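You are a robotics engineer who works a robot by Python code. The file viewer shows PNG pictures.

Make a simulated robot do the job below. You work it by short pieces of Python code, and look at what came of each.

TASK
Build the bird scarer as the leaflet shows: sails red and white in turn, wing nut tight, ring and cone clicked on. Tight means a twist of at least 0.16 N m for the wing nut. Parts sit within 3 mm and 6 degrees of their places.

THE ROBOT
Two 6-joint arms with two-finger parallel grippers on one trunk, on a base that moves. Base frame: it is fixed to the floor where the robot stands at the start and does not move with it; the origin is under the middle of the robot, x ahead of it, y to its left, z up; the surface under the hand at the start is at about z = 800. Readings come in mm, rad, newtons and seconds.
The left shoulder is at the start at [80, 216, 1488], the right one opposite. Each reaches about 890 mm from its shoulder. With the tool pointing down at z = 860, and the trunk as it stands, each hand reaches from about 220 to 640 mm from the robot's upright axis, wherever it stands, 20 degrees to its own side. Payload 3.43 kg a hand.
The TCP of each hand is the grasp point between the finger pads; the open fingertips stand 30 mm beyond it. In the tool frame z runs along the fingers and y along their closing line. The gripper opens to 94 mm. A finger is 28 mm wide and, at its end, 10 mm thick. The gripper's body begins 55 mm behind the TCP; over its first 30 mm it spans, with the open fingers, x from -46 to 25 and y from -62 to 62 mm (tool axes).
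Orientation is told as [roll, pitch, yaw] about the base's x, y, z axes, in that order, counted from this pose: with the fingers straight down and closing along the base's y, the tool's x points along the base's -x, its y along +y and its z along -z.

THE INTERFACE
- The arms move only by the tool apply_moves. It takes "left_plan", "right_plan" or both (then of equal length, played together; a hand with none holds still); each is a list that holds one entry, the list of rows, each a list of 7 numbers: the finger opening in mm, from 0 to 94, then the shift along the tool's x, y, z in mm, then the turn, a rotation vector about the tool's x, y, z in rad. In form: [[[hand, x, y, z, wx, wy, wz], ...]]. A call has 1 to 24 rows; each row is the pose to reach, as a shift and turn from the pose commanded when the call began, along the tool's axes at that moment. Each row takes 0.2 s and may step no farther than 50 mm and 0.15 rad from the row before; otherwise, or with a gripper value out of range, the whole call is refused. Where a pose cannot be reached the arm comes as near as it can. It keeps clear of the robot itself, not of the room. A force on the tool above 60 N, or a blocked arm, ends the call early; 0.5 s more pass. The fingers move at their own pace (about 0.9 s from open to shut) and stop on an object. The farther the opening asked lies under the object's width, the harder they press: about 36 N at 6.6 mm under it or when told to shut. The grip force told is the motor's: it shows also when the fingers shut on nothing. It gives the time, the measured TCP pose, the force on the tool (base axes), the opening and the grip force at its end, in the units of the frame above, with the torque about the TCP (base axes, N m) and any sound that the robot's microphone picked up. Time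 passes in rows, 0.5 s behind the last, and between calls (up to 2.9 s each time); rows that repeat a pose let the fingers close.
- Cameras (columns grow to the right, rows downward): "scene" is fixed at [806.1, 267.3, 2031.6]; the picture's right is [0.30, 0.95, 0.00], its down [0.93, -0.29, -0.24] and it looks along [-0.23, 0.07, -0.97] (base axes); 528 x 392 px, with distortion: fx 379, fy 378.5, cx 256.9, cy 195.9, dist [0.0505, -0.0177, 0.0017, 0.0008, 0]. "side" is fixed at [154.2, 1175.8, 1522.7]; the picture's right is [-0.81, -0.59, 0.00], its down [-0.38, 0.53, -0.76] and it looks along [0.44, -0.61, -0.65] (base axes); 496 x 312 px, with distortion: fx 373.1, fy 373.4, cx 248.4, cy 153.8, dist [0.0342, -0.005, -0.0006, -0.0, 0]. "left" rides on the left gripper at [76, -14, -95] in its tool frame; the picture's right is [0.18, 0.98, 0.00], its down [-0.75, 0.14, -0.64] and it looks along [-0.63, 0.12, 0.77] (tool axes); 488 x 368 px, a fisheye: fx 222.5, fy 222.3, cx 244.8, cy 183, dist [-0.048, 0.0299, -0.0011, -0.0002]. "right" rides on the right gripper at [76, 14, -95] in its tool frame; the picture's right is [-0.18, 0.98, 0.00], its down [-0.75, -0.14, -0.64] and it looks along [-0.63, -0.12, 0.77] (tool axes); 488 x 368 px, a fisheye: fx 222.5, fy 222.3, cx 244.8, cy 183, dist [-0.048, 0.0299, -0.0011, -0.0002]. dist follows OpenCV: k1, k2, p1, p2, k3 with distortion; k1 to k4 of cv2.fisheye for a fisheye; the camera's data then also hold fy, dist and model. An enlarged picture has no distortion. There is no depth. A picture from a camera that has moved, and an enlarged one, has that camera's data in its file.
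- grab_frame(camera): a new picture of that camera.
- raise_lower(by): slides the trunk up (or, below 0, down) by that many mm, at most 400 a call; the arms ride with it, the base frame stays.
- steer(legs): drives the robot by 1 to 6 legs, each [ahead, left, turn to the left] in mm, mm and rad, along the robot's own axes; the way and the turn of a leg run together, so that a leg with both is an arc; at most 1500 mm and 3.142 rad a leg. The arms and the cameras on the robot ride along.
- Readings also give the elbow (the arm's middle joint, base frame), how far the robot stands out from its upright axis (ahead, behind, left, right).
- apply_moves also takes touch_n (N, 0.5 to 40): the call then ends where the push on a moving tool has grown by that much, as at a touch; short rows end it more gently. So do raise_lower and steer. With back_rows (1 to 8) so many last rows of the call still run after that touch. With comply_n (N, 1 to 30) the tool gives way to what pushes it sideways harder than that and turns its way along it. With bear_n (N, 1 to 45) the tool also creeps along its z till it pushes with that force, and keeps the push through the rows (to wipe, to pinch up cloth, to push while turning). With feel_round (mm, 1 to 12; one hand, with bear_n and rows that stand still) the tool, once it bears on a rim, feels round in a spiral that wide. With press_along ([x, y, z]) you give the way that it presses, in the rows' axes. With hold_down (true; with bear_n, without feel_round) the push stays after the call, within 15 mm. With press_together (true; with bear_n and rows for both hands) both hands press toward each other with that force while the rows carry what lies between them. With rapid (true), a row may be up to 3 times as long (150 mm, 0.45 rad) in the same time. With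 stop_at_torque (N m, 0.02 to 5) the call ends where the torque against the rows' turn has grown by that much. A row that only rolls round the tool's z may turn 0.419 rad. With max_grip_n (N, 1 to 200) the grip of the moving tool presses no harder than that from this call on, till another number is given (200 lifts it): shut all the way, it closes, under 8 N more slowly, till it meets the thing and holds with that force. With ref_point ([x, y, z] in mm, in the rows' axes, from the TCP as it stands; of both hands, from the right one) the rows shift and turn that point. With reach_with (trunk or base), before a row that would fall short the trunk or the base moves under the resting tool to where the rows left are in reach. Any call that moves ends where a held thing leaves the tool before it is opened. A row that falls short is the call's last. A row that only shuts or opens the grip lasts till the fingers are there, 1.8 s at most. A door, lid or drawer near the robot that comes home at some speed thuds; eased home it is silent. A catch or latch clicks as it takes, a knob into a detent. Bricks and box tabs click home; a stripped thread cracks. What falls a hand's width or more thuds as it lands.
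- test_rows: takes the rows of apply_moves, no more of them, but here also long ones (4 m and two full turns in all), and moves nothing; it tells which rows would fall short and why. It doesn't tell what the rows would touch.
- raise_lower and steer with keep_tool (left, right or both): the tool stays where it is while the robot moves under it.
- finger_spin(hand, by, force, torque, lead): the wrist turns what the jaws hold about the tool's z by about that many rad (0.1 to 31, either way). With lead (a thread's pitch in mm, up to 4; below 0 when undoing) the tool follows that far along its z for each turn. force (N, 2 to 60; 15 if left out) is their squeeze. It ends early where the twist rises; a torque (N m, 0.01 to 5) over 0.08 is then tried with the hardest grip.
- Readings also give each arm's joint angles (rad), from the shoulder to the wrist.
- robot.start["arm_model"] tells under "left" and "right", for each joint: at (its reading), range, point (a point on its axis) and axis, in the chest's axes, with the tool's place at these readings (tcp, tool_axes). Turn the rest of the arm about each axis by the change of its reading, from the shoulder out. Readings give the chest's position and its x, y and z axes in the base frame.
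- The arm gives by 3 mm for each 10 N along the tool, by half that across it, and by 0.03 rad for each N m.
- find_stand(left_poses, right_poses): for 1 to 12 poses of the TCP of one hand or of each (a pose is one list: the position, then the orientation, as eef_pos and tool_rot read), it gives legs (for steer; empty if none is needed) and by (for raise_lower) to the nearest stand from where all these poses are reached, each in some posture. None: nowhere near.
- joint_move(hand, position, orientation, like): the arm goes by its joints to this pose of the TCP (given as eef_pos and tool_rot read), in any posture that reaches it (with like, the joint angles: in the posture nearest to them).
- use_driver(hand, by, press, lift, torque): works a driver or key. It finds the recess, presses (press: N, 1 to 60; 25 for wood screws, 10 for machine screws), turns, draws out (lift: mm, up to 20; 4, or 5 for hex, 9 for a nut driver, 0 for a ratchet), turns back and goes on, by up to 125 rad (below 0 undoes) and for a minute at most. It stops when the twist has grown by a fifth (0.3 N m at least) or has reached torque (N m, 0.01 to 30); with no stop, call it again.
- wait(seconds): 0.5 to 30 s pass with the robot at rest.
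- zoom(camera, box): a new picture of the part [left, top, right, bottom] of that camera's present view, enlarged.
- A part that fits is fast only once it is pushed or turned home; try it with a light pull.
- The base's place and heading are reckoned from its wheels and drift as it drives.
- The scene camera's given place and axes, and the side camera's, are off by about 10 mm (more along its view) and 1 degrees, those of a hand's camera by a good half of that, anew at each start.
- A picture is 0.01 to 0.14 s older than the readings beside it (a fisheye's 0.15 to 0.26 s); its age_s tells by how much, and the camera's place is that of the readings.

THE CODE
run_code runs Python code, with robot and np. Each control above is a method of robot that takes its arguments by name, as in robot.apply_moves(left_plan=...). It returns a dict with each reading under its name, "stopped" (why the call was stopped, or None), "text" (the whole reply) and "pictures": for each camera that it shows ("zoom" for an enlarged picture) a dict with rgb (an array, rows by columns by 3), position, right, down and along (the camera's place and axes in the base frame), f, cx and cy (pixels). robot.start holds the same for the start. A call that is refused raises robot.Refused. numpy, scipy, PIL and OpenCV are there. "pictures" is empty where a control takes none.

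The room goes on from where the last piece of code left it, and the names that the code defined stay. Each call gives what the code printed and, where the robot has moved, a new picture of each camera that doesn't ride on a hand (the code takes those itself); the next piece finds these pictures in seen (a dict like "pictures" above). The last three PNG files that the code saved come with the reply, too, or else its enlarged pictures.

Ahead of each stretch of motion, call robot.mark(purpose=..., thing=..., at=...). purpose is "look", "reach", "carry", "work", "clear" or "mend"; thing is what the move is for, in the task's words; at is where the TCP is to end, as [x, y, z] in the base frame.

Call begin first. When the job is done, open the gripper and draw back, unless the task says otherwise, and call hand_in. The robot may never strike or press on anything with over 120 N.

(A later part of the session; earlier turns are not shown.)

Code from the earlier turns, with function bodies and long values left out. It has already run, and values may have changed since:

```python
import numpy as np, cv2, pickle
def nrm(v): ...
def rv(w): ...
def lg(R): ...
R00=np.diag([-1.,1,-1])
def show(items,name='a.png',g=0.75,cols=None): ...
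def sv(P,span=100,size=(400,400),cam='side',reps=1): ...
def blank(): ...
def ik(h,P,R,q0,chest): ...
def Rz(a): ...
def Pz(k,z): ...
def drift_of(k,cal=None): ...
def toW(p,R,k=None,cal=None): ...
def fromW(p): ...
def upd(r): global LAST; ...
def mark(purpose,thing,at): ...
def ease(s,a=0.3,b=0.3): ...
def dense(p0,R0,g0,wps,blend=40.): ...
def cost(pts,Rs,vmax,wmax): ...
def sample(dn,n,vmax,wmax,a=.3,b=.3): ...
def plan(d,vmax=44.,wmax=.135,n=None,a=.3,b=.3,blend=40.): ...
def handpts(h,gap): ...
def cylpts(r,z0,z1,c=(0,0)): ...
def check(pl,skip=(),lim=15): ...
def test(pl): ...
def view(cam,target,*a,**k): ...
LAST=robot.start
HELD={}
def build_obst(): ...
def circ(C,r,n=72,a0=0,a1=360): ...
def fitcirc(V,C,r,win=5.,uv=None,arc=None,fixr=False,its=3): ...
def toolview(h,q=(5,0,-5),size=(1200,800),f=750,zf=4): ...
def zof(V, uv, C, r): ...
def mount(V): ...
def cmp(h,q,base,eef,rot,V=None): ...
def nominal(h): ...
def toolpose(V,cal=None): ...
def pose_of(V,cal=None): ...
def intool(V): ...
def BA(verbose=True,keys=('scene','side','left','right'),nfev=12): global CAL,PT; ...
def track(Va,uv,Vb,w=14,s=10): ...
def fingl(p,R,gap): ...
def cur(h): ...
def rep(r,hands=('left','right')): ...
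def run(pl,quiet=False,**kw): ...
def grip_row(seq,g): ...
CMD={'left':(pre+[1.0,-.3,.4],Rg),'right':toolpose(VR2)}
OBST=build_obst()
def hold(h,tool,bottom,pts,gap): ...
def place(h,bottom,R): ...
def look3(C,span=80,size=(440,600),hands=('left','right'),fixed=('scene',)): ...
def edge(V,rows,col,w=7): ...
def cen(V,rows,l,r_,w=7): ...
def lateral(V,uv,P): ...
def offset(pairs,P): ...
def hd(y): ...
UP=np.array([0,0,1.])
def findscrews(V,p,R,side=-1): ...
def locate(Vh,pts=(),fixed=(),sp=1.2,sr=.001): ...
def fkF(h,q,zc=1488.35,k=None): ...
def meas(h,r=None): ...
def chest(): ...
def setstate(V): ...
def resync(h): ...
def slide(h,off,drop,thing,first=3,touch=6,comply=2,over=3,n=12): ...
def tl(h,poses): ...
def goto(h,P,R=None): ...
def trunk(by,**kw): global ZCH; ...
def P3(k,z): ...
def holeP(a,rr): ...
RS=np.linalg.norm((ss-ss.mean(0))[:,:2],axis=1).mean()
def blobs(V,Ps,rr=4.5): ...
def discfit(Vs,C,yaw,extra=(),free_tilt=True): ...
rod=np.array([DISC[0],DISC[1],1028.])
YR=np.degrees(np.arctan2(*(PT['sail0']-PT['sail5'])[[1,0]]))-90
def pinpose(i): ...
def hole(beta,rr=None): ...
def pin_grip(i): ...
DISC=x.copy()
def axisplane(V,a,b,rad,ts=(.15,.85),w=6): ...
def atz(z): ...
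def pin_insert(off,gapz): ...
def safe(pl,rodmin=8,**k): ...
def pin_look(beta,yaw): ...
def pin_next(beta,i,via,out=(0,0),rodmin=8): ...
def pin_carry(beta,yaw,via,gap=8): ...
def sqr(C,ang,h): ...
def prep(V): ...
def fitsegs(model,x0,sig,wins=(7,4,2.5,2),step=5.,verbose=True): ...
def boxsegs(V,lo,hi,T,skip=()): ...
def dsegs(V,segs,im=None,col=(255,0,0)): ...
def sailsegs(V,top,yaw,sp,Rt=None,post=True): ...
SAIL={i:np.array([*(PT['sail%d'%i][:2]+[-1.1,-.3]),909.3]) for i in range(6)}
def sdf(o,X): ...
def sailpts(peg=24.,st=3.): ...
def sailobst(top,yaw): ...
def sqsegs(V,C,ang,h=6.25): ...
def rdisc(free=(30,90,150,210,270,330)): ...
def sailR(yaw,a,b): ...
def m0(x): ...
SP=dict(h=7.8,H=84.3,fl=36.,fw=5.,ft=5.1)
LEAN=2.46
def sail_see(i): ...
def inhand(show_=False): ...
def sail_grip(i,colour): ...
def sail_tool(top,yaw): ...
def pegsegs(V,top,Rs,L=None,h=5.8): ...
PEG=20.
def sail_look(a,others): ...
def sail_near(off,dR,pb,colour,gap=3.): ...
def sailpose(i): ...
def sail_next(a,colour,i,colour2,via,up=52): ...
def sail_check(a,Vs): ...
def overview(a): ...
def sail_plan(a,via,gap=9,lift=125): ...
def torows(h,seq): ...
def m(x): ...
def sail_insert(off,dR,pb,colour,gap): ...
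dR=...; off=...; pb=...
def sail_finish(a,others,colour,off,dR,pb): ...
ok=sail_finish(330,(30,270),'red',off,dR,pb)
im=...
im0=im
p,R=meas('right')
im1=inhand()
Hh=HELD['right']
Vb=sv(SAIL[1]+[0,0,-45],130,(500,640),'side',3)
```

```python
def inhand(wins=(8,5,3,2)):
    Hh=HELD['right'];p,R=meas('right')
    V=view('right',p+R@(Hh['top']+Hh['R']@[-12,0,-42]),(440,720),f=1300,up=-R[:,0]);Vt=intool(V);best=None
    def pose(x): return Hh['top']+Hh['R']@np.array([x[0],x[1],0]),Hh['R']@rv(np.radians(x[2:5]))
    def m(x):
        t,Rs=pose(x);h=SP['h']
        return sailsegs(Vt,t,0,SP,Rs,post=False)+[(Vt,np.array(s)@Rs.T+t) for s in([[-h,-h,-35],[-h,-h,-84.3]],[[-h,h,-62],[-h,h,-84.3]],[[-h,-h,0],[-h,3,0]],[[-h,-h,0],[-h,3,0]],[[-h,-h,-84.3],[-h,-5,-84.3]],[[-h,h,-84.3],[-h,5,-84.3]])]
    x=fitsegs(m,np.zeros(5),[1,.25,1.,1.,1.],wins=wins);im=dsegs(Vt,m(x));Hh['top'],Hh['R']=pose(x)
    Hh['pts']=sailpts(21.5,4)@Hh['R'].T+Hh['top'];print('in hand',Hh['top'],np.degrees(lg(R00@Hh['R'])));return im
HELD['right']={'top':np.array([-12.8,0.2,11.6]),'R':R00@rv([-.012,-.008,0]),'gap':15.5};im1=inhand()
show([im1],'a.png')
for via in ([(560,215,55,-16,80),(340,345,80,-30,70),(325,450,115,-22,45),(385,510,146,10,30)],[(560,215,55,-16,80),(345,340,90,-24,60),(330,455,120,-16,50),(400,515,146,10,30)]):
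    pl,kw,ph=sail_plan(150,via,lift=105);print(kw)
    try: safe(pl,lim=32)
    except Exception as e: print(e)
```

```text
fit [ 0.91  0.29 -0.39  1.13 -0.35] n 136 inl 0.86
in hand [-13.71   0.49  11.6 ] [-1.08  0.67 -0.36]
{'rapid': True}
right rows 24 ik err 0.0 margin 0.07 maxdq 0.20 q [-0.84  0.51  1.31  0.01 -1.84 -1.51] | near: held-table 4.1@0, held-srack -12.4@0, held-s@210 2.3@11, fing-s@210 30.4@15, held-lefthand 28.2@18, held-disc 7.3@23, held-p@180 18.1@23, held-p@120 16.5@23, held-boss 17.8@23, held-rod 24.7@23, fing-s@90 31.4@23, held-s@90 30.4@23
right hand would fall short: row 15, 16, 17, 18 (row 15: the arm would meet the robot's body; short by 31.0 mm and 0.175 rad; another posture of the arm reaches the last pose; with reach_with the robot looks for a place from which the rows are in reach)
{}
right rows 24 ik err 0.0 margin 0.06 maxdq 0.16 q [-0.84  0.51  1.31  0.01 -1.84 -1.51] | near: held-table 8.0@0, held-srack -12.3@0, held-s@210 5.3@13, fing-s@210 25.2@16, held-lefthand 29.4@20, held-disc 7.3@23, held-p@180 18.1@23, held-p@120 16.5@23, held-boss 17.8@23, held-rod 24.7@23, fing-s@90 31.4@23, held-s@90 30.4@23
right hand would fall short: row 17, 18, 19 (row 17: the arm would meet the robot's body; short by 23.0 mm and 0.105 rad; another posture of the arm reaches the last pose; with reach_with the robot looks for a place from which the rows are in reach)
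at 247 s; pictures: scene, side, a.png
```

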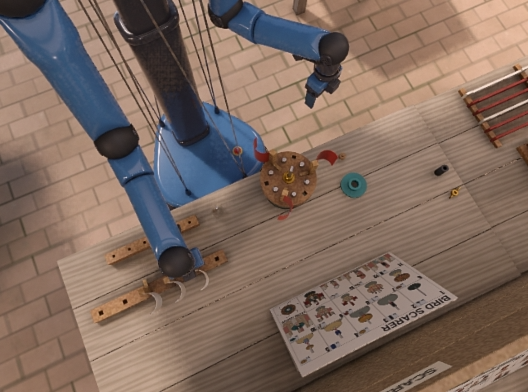

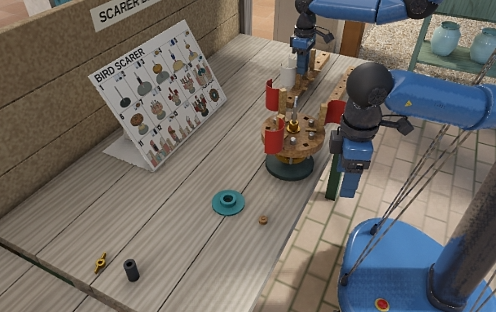

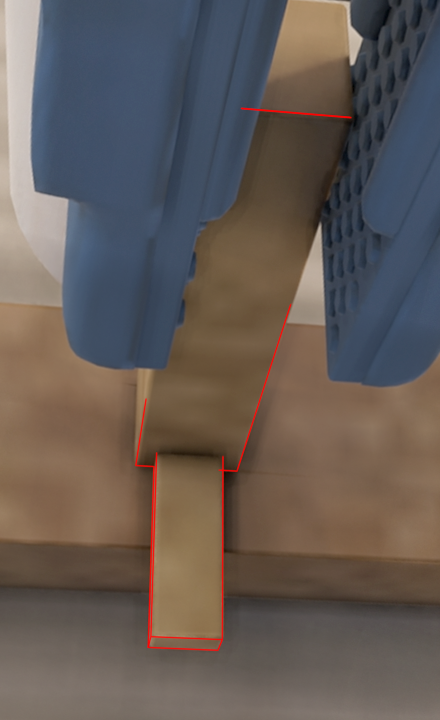

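```python
def sail_tool2(pb,yaw,tilt=0.):
    Hh=HELD['right'];sh=chest()[0]+chest()[1]@[80,-216,0];d=nrm([*(np.array(pb)-sh)[:2],0])
    Rs=rv(np.radians(tilt)*np.cross(d,UP))@Rz(np.radians(yaw));R=Rs@Hh['R'].T
    return np.array(pb)+Rs@[0,0,84.3+PEG]-R@Hh['top'],R
def sail_plan(a,via,gap=9,lift=125,last=16):
    H,ang=hole(a,RS);ph,Rh=sail_tool2(H+[0,0,gap],ang);pc,Rc=CMD['right']
    w=[(pc+[0,0,lift],Rc,None,70)]
    for v in via:
        P_,R_=sail_tool2([v[0],v[1],H[2]+v[3]],v[2],v[5] if len(v)>5 else 0);w.append((P_,R_,None,v[4] if len(v)>4 else 60))
    w+=[(ph+[0,0,last],Rh,None,12),(ph,Rh,None)]
    pl=plan({'right':w},a=.25,b=.35);kw={}
    if len(pl['right'])>24: pl=plan({'right':w},n=24,vmax=55,wmax=.22,a=.15,b=.3);kw={'rapid':True}
    return pl,kw,ph
H,ang=hole(150,RS)
pl,kw,ph=sail_plan(150,[(580,250,60,85,90,13),(470,380,120,112,60,17),(H[0]-3,H[1],146,110,38,11)],lift=115,last=30);print(kw)
safe(pl,lim=32);blank()
```

```text
{'rapid': True}
right rows 24 ik err 12.4 margin 0.00 maxdq 0.17 q [-0.84  0.51  1.31  0.01 -1.84 -1.51] | near: held-table 3.9@0, held-srack -12.5@0, held-s@210 22.7@17, held-rod 24.7@21, held-p@120 16.5@22, held-p@180 18.1@22, held-disc 7.3@23, held-boss 17.8@23, fing-s@90 31.4@23, held-s@90 30.4@23, fing-s@210 31.9@23
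Traceback (most recent call last):
  File "code91", line 17, in <module>
    safe(pl,lim=32);blank()
    ~~~~^^^^^^^^^^^
  File "code66", line 8, in safe
    if 'every' not in t: raise RuntimeError(t)
                         ^^^^^^^^^^^^^^^^^^^^^
RuntimeError: right hand would fall short: row 15, 16, 17, 18 (row 15: joint 5 at its end (1 is at the shoulder); short by 26.0 mm and 0.175 rad; another posture of the arm reaches the last pose; with reach_with the robot looks for a place from which the rows are in reach)
at 247 s; pictures: scene, side
```

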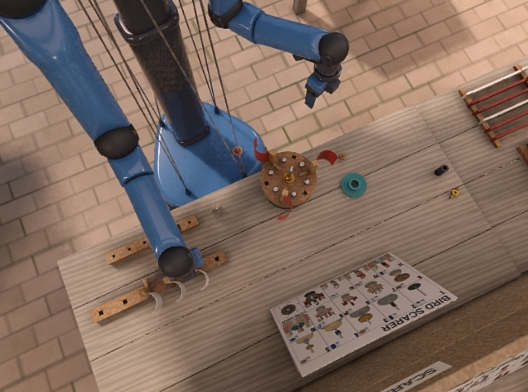

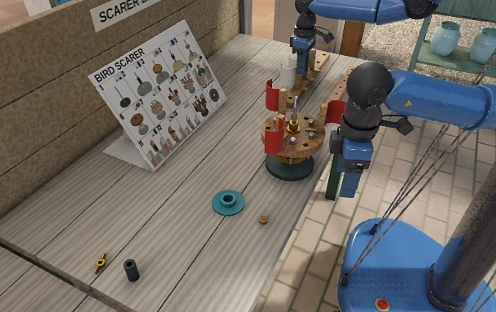

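```python
for xy in((560,300),(490,390),(455,430),(452,497)):
    for g in(60,100):
        o=[]
        for t in(0,8,16,24,32):
            q,e=ik('right',*sail_tool2([*xy,924.5+g],110,t),[-.8,.3,0,1.6,0,-1.8,-.9],chest());o.append('%.2f/%.0f'%(q[5],e))
        print(xy,g,o)
blank()
```

```text
(560, 300) 60 ['-2.01/37', '-2.01/7', '-1.89/0', '-1.72/0', '-1.50/0']
(560, 300) 100 ['-2.01/74', '-2.01/44', '-2.01/4', '-1.85/0', '-1.64/0']
(490, 390) 60 ['-2.01/30', '-2.01/1', '-1.88/0', '-1.70/0', '-1.49/0']
(490, 390) 100 ['-2.01/66', '-2.01/37', '-2.00/0', '-1.84/0', '-1.63/0']
(455, 430) 60 ['-2.01/24', '-1.99/0', '-1.86/0', '-1.69/0', '-1.49/0']
(455, 430) 100 ['-2.01/59', '-2.01/31', '-1.99/0', '-1.83/0', '-1.62/0']
(452, 497) 60 ['-1.99/0', '-1.92/0', '-1.81/0', '-1.66/0', '-1.47/0']
(452, 497) 100 ['-2.01/27', '-2.01/6', '-1.92/0', '-1.78/0', '-1.60/0']
at 247 s; pictures: z.png
```

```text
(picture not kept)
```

```python
pl,kw,ph=sail_plan(150,[(600,250,60,78,90,19),(478,385,120,108,60,25),(H[0]-2,H[1]+3,146,106,36,17),(H[0],H[1],ang,55,20,5)],lift=112,last=22);print(kw)
safe(pl,lim=32)
def sail_look(a,others):
    Hh=HELD['right'];H,ang=hole(a,RS);p,R=meas('right');top=p+R@Hh['top'];Rs=R@Hh['R']
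    V=view('right',H+[0,0,8]-38*hd(ang),(900,720),f=1300,up=hd(ang),reps=1);e1,e2=hd(ang),hd(ang+90)
    FC=DISC[:3]+[0,0,6.]
    def m(x):
        dv=np.array([x[0],x[1],0]);c=H+dv
        o=[(V,np.array([c+6.25*e2-6.25*e1,c+6.25*e2-1*e1])),(V,np.array([c+6.25*e2-6.25*e1,c+3.8*e2-6.25*e1]))]
        q=circ(FC+dv,17.6,9,ang-15,ang+150);o+=[(V,q[k:k+2]) for k in range(8)]
        for b in others: o+=[(V,s+dv) for _,s in sqsegs(V,*hole(b,RS))]
        return o
    x=fitsegs(m,np.array([-.5,.3]),[1.5,1.5],wins=(12,8,5,3,2),step=3);dv=np.array([*x,0])
    pb=top+Rs@[0,0,-84.3-PEG];off=pb-(H+dv);tilt=lg(Rz(np.radians(ang)).T@Rs)
    print('peg-hole',off.round(2),'radial %.2f tang %.2f'%(off@e1,off@e2),'tilt',np.degrees(tilt).round(2))
    im=dsegs(V,m(x)+sailsegs(V,top,0,SP,Rs,post=False));Vz_=view('right',H+[0,0,8]+4*e2,(400,720),f=5000,up=hd(ang),reps=2)
    Vb=sv(H+[0,0,25],70,(500,720),'side',3)
    show([im,dsegs(Vz_,sqsegs(Vz_,H+dv,ang)+pegsegs(Vz_,top,Rs)),dsegs(Vb,sqsegs(Vb,H,ang)+pegsegs(Vb,top-dv,Rs)+sailsegs(Vb,top-dv,0,SP,Rs,post=False))],'a.png');return off,Rz(np.radians(ang))@Rs.T,pb
mark('carry','white sail',ph);r=run(pl,**kw)
im=inhand();off,dR,pb=sail_look(150,())
```

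```text
{'rapid': True}
right rows 24 ik err 0.0 margin 0.07 maxdq 0.18 q [-0.84  0.51  1.31  0.01 -1.84 -1.51] | near: held-table 3.9@0, held-srack -12.5@0, held-s@210 18.5@16, held-rod 24.4@18, held-p@120 16.5@22, held-p@180 18.0@22, held-disc 7.3@23, held-boss 17.8@23, fing-s@90 31.4@23, held-s@90 30.4@23, fing-s@210 31.9@23
right miss [-1.6 -0.  -1.4] rot [ 0.22 -0.33  0.04]
right [ 462.3  490.2 1047.8] rpy [  0.72  -0.51 149.18] gap 15.0 grip 23.9 F [-0.1, 0.6, -0.9] T [0.02, -0.01, 0.02]
t 252.0 stopped None chest z 1507.4 
  fit [-0.23 -0.53  1.2  -0.13  0.87] n 136 inl 0.88
in hand [-13.48  -0.04  11.58] [0.13 0.55 0.51]
  fit [-0.67 -0.34] n 117 inl 0.85
peg-hole [-1.13 -0.69  7.58] radial 0.61 tang 1.17 tilt [0.84 0.04 0.91]
at 252 s; pictures: scene, side, a.png
```

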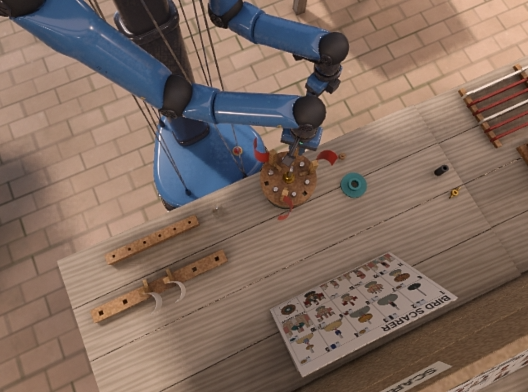

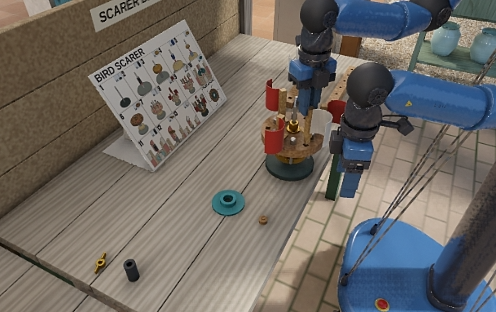

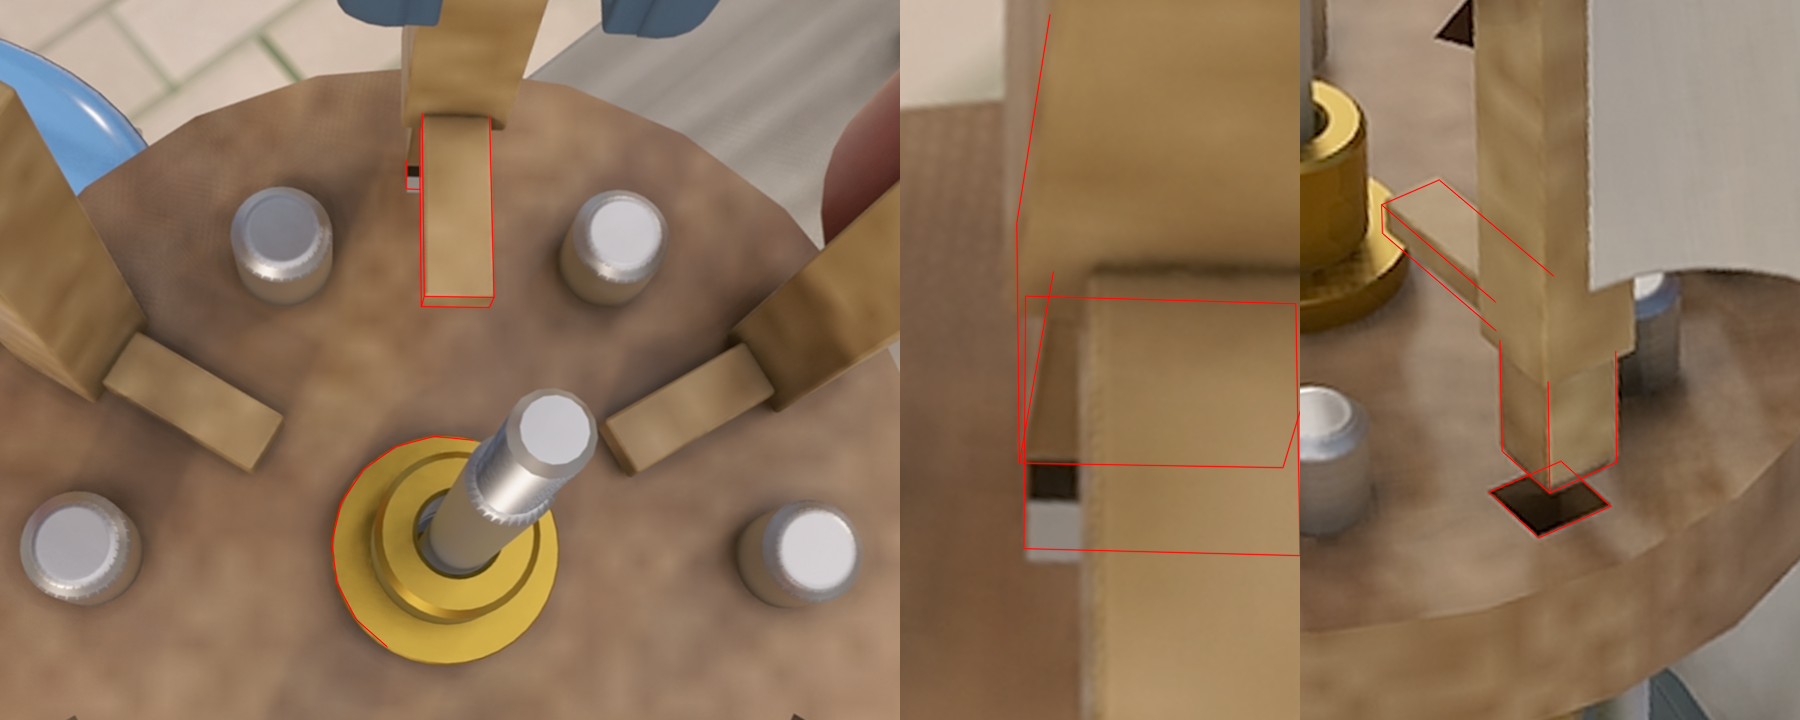

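```python
lag=(meas('right')[0]-CMD['right'][0])*[1,1,0]
ok=sail_insert(1.0*hd(ang)+1.05*hd(ang+90)-.3*lag,dR,pb,'white',7.)
def sail_see(i):
    V=view('right',SAIL[i]+[0,0,-33]-12*hd(YR),(440,700),f=1200,up=hd(YR))
    def m(x): return sailsegs(V,SAIL[i]+[*(x[0]*hd(YR)+x[1]*hd(YR+90))[:2],0],0,SP,sailR(YR+x[2],x[3],LEAN+x[4]))
    best=None
    x=fitsegs(m,[1.7,.3,0,0,0],[1.5,1.5,1.,.5,.3],wins=(12,8,5,3,2));return V,np.array([*(x[0]*hd(YR)+x[1]*hd(YR+90))[:2],0,*x[2:]]),m(x)
def sail_grip(i,colour):
    V,x,sg=sail_see(i);top=SAIL[i]+x[:3];Rs=sailR(YR+x[3],x[4],LEAN+x[5]);im0=dsegs(V,sg)
    p,R=toolpose(V);d=R.T@(top-p);e=R@[d[0]+9.2,d[1],0];print('post from hand',d.round(2));assert abs(x[0]-1.7)<2.2
    pc,Rc=CMD['right'];mark('reach',colour+' sail',p+e)
    r=run({'right':[(pc+e,Rc,26),(pc+e,Rc,0)]},quiet=True,max_grip_n=30);rep(r,['right']);assert 13<r['right_finger_gap']<17
    p,R=meas('right');t=R.T@(top-p);t[1]=0;w=lg(R00@R.T@Rs)
    HELD['right']={'top':t,'R':R00@rv([0,w[1],0]),'gap':15.5};OBST.pop('sail%d'%i);return [im0,inhand((12,8,5,3,2))]
if ok:
    sail_next(150,'white',2,'white',[(485,380,115,1052),(640,170,50,1030)],up=43)
    rdisc((30,270));overview(150)
    ims=sail_grip(2,'white');show(ims,'a.png')
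    pl,kw,ph=sail_plan(30,[(690,250,15,-2,80),(690,450,25,8,55),(620,520,29,18,30)],lift=118);print(kw);safe(pl,lim=32)
```

```text
right miss [-0.9 -0.9 22.6] rot [-0.12 -0.01 -0.06]
right [ 463.1  488.  1041.8] rpy [  0.33  -0.64 148.17] gap 15.0 grip 23.8 F [0.7, 0.3, 1.1] T [-0.02, 0.02, 0.0]
t 253.4 stopped stopped in row 4 (right hand): the force on the tool changed by as much as was asked; the commanded pose now lies on the row's line, as far along as the tool got chest z 1507.4 
down 6.0 of 27.0
at 253 s; pictures: scene, side
```

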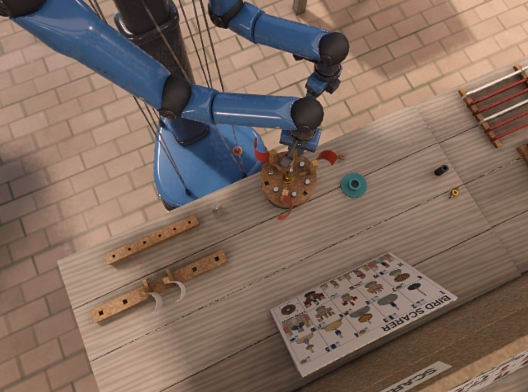

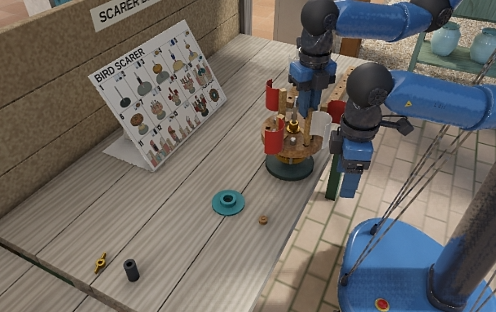

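```python
im=inhand();off,dR,pb=sail_look(150,())
```

```text
fit [-0.01 -0.15  0.39 -0.04  0.09] n 136 inl 0.82
in hand [-13.47  -0.19  11.58] [0.52 0.51 0.59]
  fit [-0.64 -0.56] n 120 inl 0.78
peg-hole [-0.51 -2.15  1.63] radial -0.68 tang 2.11 tilt [ 0.85 -0.14 -0.01]
at 253 s; pictures: a.png
```

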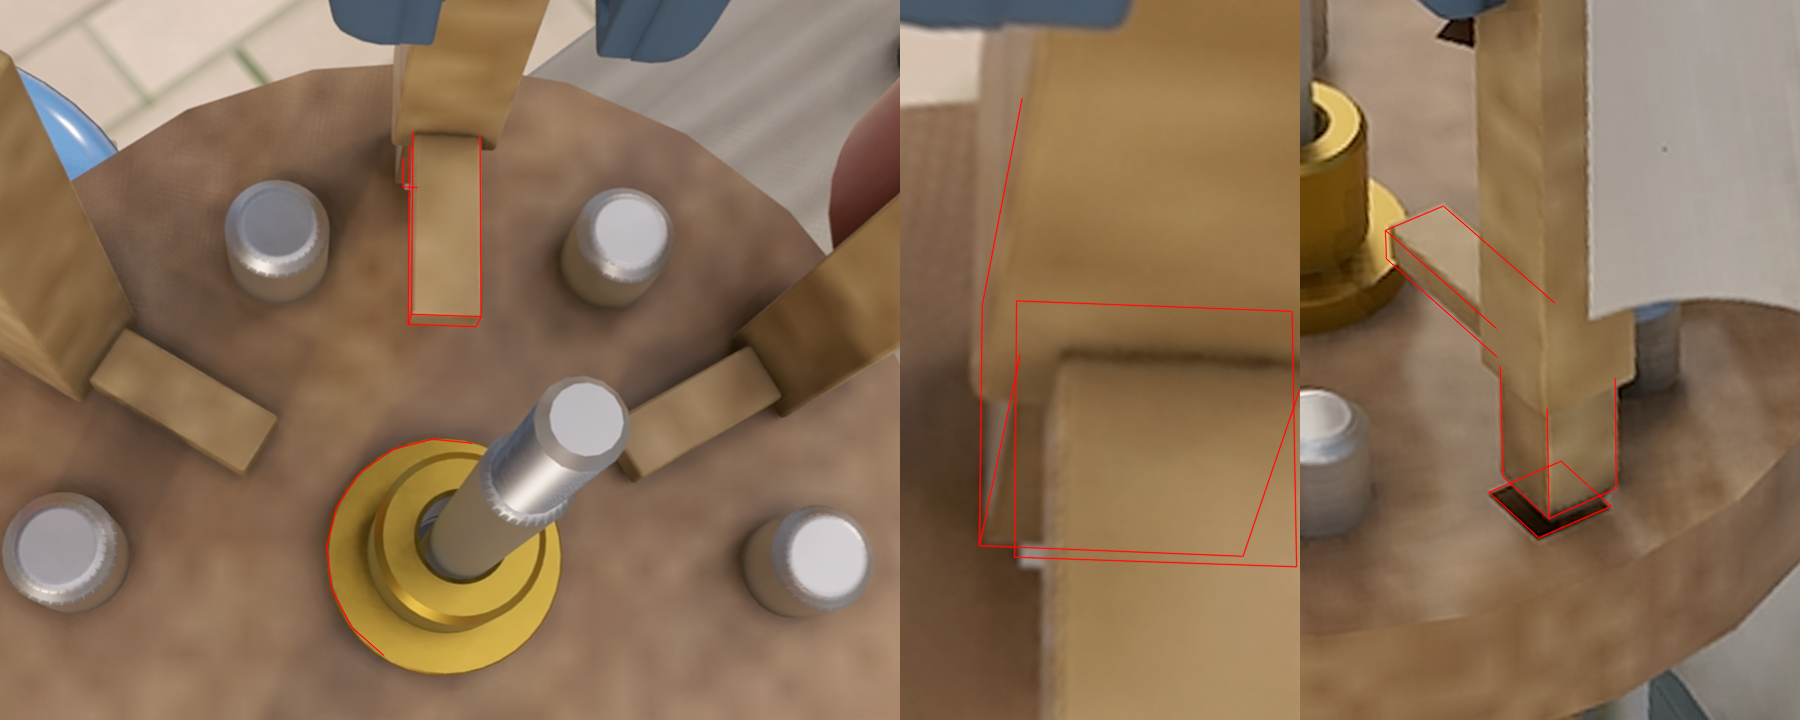

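```python
pc,Rc=CMD['right'];sh=-2.1*hd(ang+90)+.2*hd(ang);z0=meas('right')[0][2]
mark('mend','white sail',pc+sh-[0,0,21])
r=run({'right':[(pc+[0,0,2.5],Rc,0),(pc+sh+[0,0,2.5],Rc,0)]})
off,dR,pb=sail_look(150,())
```

```text
right miss [-1.4 -0.8  1.2] rot [-0.18 -0.11 -0.03]
right [ 463.4  490.1 1043.9] rpy [  0.32  -0.53 148.2 ] gap 15.0 grip 23.7 F [0.8, 0.5, -0.7] T [0.04, -0.01, 0.03]
t 254.0 stopped None chest z 1507.4 
  fit [-0.43  0.82] n 119 inl 0.80
peg-hole [-0.17 -1.56  3.68] radial -0.66 tang 1.43 tilt [ 0.84 -0.03  0.02]
at 254 s; pictures: scene, side, a.png
```

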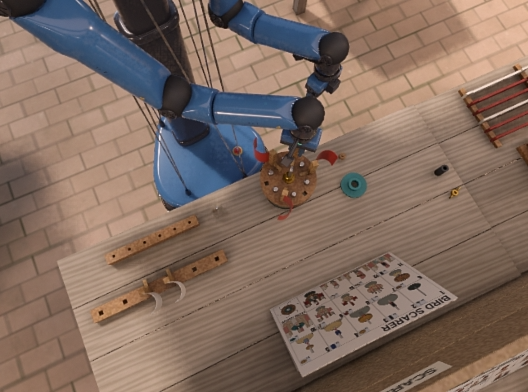

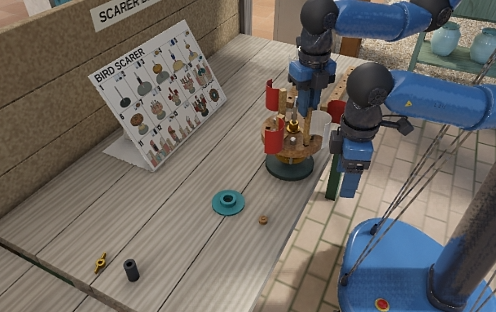

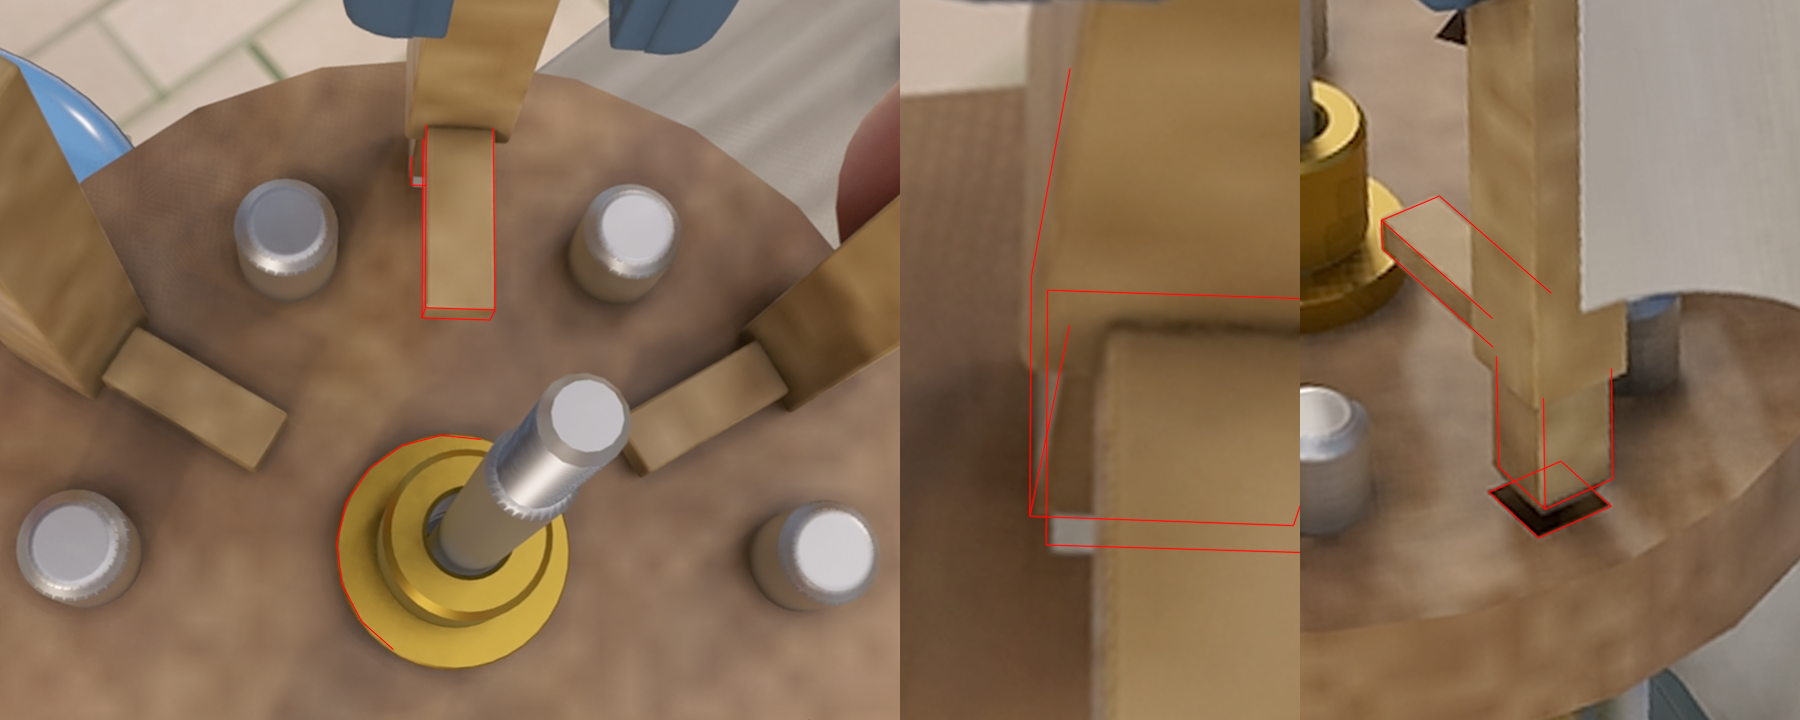

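```python
ok=sail_insert(-.2*hd(ang)+1.05*hd(ang+90),np.eye(3),pb,'white',3.5)
if ok:
    sail_next(150,'white',2,'white',[(470,385,115,1052),(640,170,50,1030)],up=43)
    rdisc((30,270));overview(150)
    ims=sail_grip(2,'white');show(ims,'a.png')
    pl,kw,ph=sail_plan(30,[(690,250,15,-2,80),(690,450,25,8,55),(620,520,29,18,30)],lift=118);print(kw);safe(pl,lim=32)
```

```text
right miss [-0.3 -0.2 26.7] rot [ 0.13 -0.14 -0.07]
right [ 465.   491.7 1042.9] rpy [  0.05  -0.66 148.17] gap 15.0 grip 23.9 F [0.2, -0.3, 0.8] T [-0.01, -0.01, -0.02]
t 255.4 stopped stopped in row 4 (right hand): the force on the tool changed by as much as was asked; the commanded pose now lies on the row's line, as far along as the tool got chest z 1506.6 
down 1.0 of 23.5
at 255 s; pictures: scene, side
```

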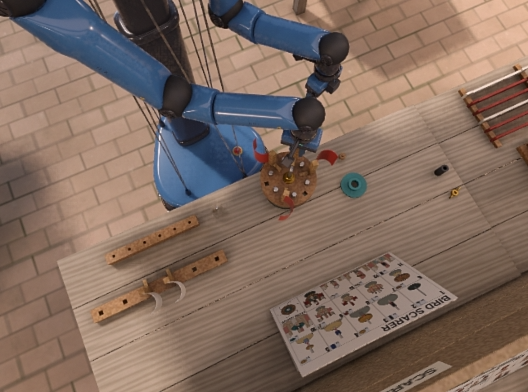

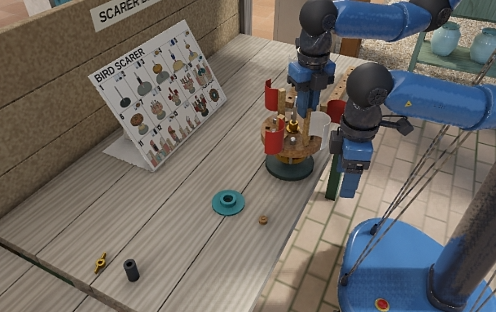

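```python
ZCH=LAST['chest position'][2];print(LAST['trunk travel left (down, up)'])
im=inhand();off,dR,pb=sail_look(150,())
```

```text
[-839.0, 1.0]
  fit [ 0.1  -0.01 -0.    0.1  -0.03] n 136 inl 0.84
in hand [-13.57  -0.2   11.58] [0.52 0.61 0.56]
  fit [1.12 0.03] n 120 inl 0.76
peg-hole [-0.01  1.42  1.9 ] radial 0.75 tang -1.21 tilt [ 0.56 -0.06 -0.05]
at 255 s; pictures: a.png
```

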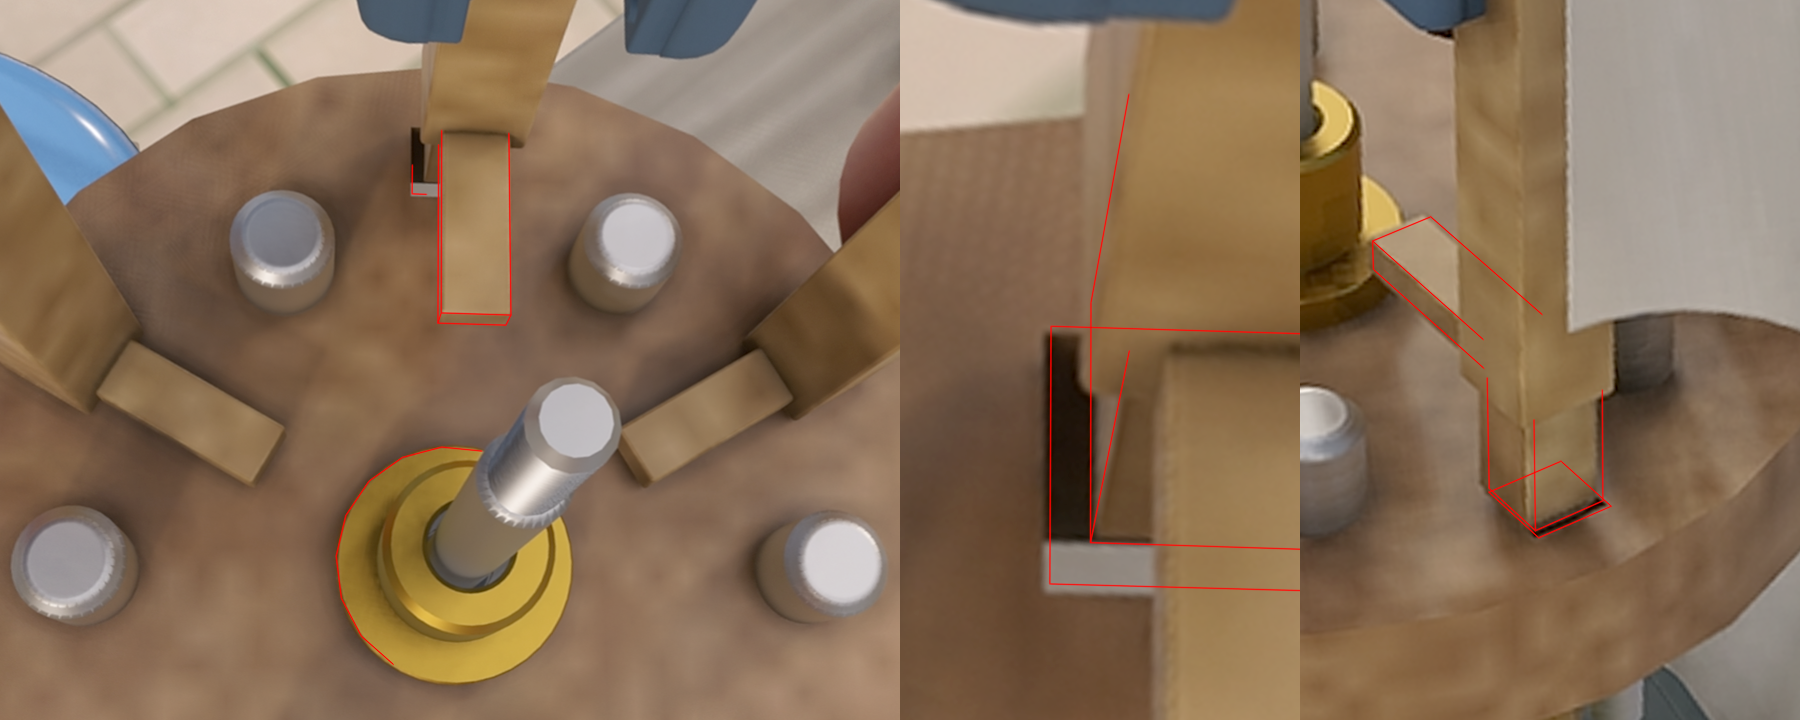

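```python
def settle(t=.6):
    global ZCH
    r=upd(robot.wait(seconds=t));ZCH=r['chest position'][2];return r
pc,Rc=CMD['right'];sh=1.55*hd(ang+90)-1.0*hd(ang)
mark('mend','white sail',pc+sh-[0,0,21])
r=run({'right':[(pc+sh*.3+[0,0,2],Rc,0),(pc+sh+[0,0,2],Rc,0)]});settle();print(meas('right')[0],ZCH,LAST['time_s'])
im=inhand();off,dR,pb=sail_look(150,())
```

```text
right miss [-0.4 -0.8  3. ] rot [ 0.13 -0.14 -0.06]
right [ 464.8  489.1 1042.2] rpy [  0.05  -0.66 148.17] gap 15.0 grip 23.9 F [0.6, 0.3, -0.5] T [-0.02, 0.01, 0.01]
t 256.2 stopped None chest z 1506.6 
[ 464.83  489.14 1042.21] 1506.6 256.8
  fit [-0.04  0.01 -0.03 -0.05 -0.09] n 136 inl 0.85
in hand [-13.53  -0.2   11.58] [0.49 0.56 0.47]
  fit [ 0.89 -0.57] n 120 inl 0.84
peg-hole [ 0.07 -0.45  2.03] radial -0.29 tang 0.35 tilt [ 0.53 -0.11 -0.14]
at 257 s; pictures: scene, side, a.png
```

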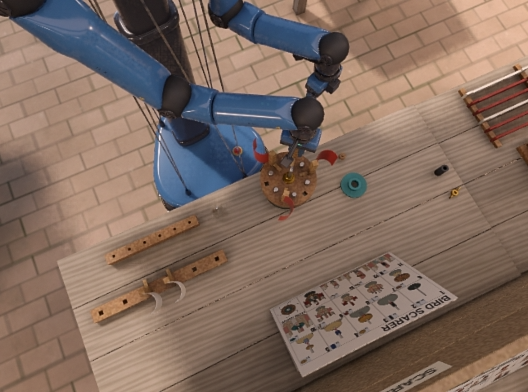

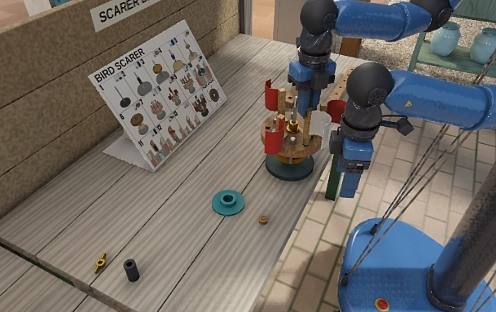

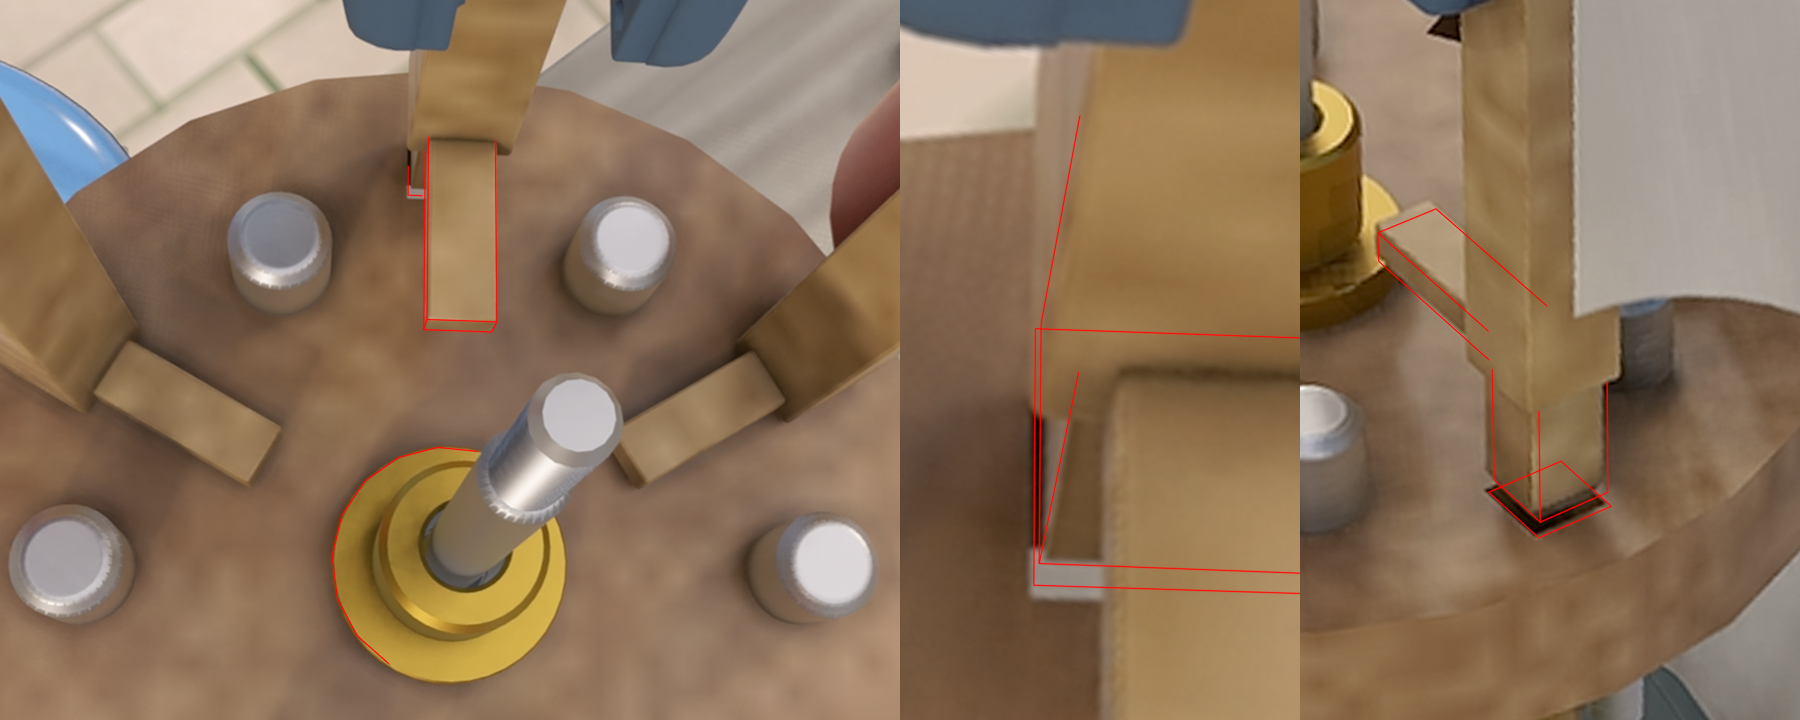

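```python
ok=sail_insert(.35*hd(ang)-.1*hd(ang+90),np.eye(3),pb,'white',3.)
V=view('right',H+[0,0,8]-12*hd(ang),(500,420),f=1300,up=hd(ang));Vb=sv(H+[0,0,15],70,(420,420),'side',2)
show([V,Vb],'a.png')
```

```text
right miss [-1.2 -0.6  6.3] rot [ 0.01 -0.26 -0.02]
right [ 464.3  489.1 1019.5] rpy [  0.09  -0.5  148.21] gap 15.0 grip 23.5 F [0.0, 0.7, 0.9] T [-0.01, 0.0, -0.01]
t 259.0 stopped stopped in row 5 (right hand): the force on the tool changed by as much as was asked; the commanded pose now lies on the row's line, as far along as the tool got chest z 1506.6 
down 22.8 of 23.0
at 259 s; pictures: scene, side, a.png
```

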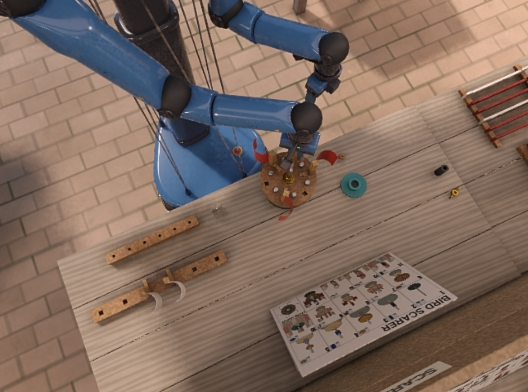

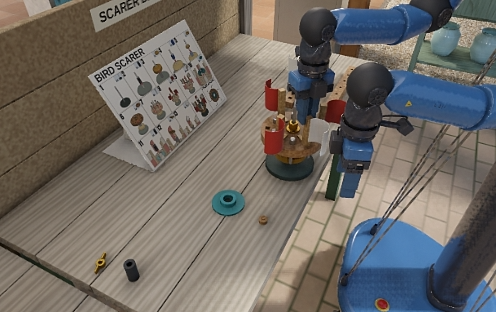

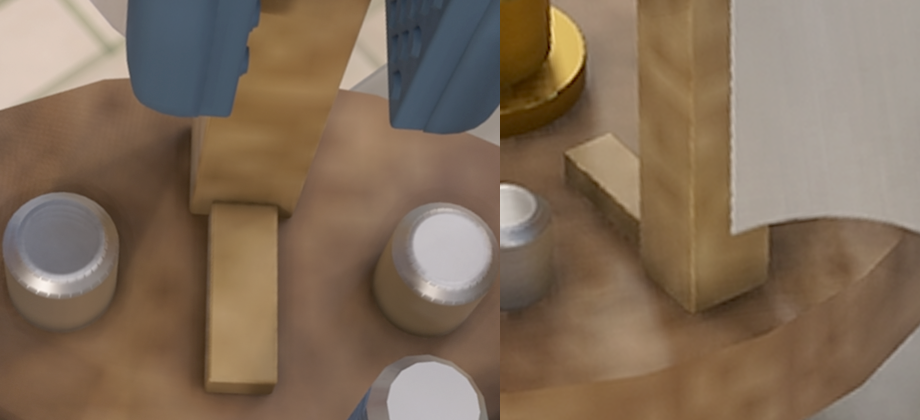

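```python
sail_next(150,'white',2,'white',[(455,385,115,1054),(640,170,50,1030)],up=42)
settle(.5);rdisc((30,270));ims0=overview(150)
ims=sail_grip(2,'white');show(ims+[ims0[0]],'a.png')
pl,kw,ph=sail_plan(30,[(700,250,15,-2,80),(700,460,25,8,55),(620,520,29,18,30)],lift=118);print(kw);safe(pl,lim=32)
```

```text
right rows 24 ik err 0.0 margin 0.02 maxdq 0.12 q [ 0.22  0.36  1.15 -0.01 -1.56 -0.12] | near: fing-s@150 5.6@0, fing-sail2 6.0@22
right miss [-2.3 -1.9 -0.6] rot [ 0.19 -0.04 -0.09]
right [690.7  36.2 919.3] rpy [0.18 2.69 8.72] gap 34.2 grip 0.1 F [0.4, -0.3, 0.0] T [0.01, -0.02, 0.01]
t 265.0 stopped None chest z 1506.5 
  fit [510.9  461.47  28.89 924.65  -0.26   0.04] n 84 inl 0.99
  fit [ 0.02 -0.08  0.34 -0.01  0.12  2.24] n 143 inl 0.93
  fit [ 0.67  0.4   0.03 -0.18 -0.33] n 200 inl 0.92
post from hand [-11.39   2.02  10.05]
right [693.8  38.7 920.7] rpy [0.04 2.65 8.73] gap 14.7 grip 28.2 F [-1.1, 0.4, 0.6] T [0.01, 0.03, -0.04]
t 266.5 stopped None chest z 1506.5 
  fit [ 0.73  0.46 -0.47  0.24 -0.04] n 135 inl 0.83
in hand [-9.28  0.46 11.  ] [-0.47 -0.27 -0.04]
{}
right rows 22 ik err 0.0 margin 0.10 maxdq 0.22 q [-0.68  0.67  1.04  0.01 -1.71  0.43] | near: held-table 3.7@0, held-srack -12.5@0, held-s@330 30.3@21, held-disc 7.3@21, held-p@0 17.3@20, held-p@60 19.4@20, held-rod 24.0@20, held-boss 17.7@21, held-s@90 31.0@21
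at 267 s; pictures: scene, side, a.png
```

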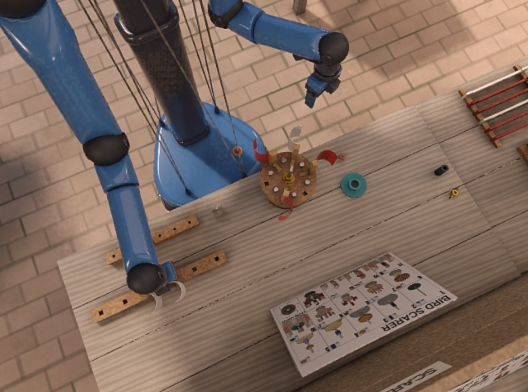

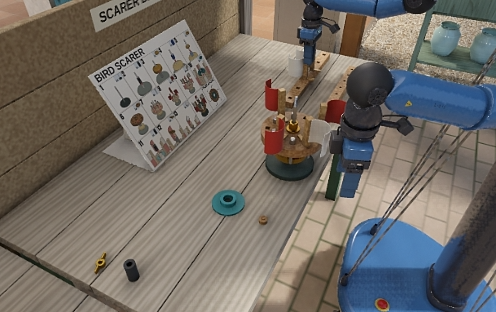

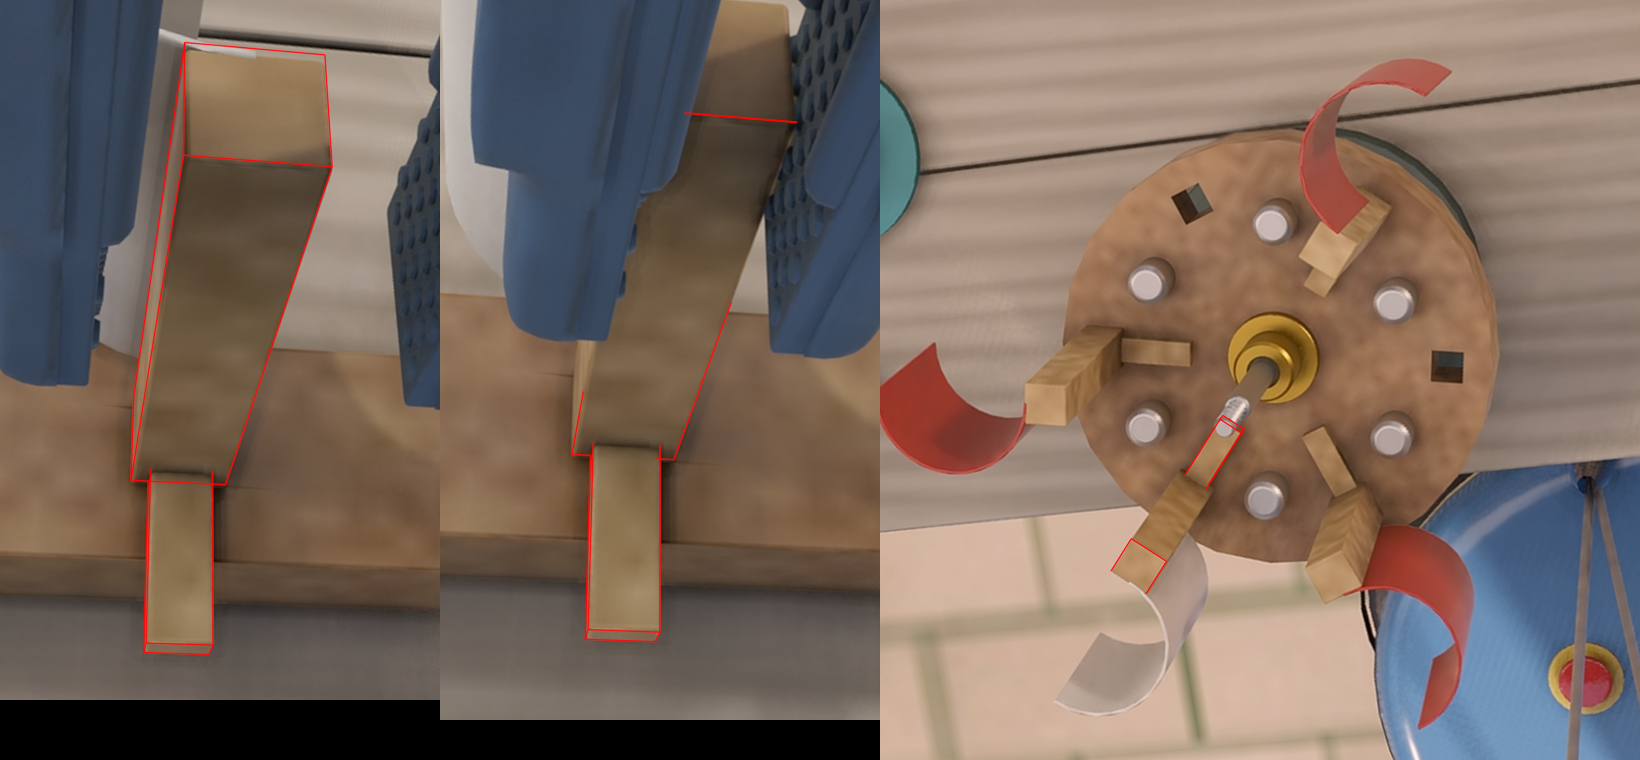

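```python
def unroll():
    Hh=HELD['right'];w=lg(R00@Hh['R']);Hh['R']=R00@rv([0,w[1],0]);Hh['top'][1]=.2
unroll();rod[:2]=DISC[:2]
pl,kw,ph=sail_plan(30,[(700,250,15,-2,80),(700,460,25,8,55),(620,520,29,18,30)],lift=118,gap=7.5);safe(pl,lim=15)
mark('carry','white sail',ph);r=run(pl,**kw);settle(.5);print(meas('right')[0]-ph)
im=inhand();off,dR,pb=sail_look(30,())
```

```text
right rows 22 ik err 0.0 margin 0.10 maxdq 0.23 q [-0.69  0.68  1.03  0.   -1.71  0.44] | near: held-table 3.7@0, held-srack -12.5@0, held-disc 5.7@21
right miss [-0.3 -0.7  0.9] rot [-0.17 -0.37 -0.16]
right [ 562.1  489.  1048.2] rpy [-0.33  0.03 28.73] gap 14.7 grip 28.5 F [0.0, -0.1, -0.4] T [-0.04, 0.02, -0.01]
t 271.3 stopped None chest z 1506.5 
[-0.34 -0.68  0.85]
  fit [ 0.09  0.24 -0.34  0.02 -0.24] n 136 inl 0.88
in hand [-9.37  0.44 11.  ] [-0.34 -0.25 -0.24]
  fit [0.43 0.9 ] n 117 inl 0.83
peg-hole [ 0.2  -2.23  8.4 ] radial -0.90 tang -2.05 tilt [-0.66 -0.22 -0.29]
at 272 s; pictures: scene, side, a.png
```

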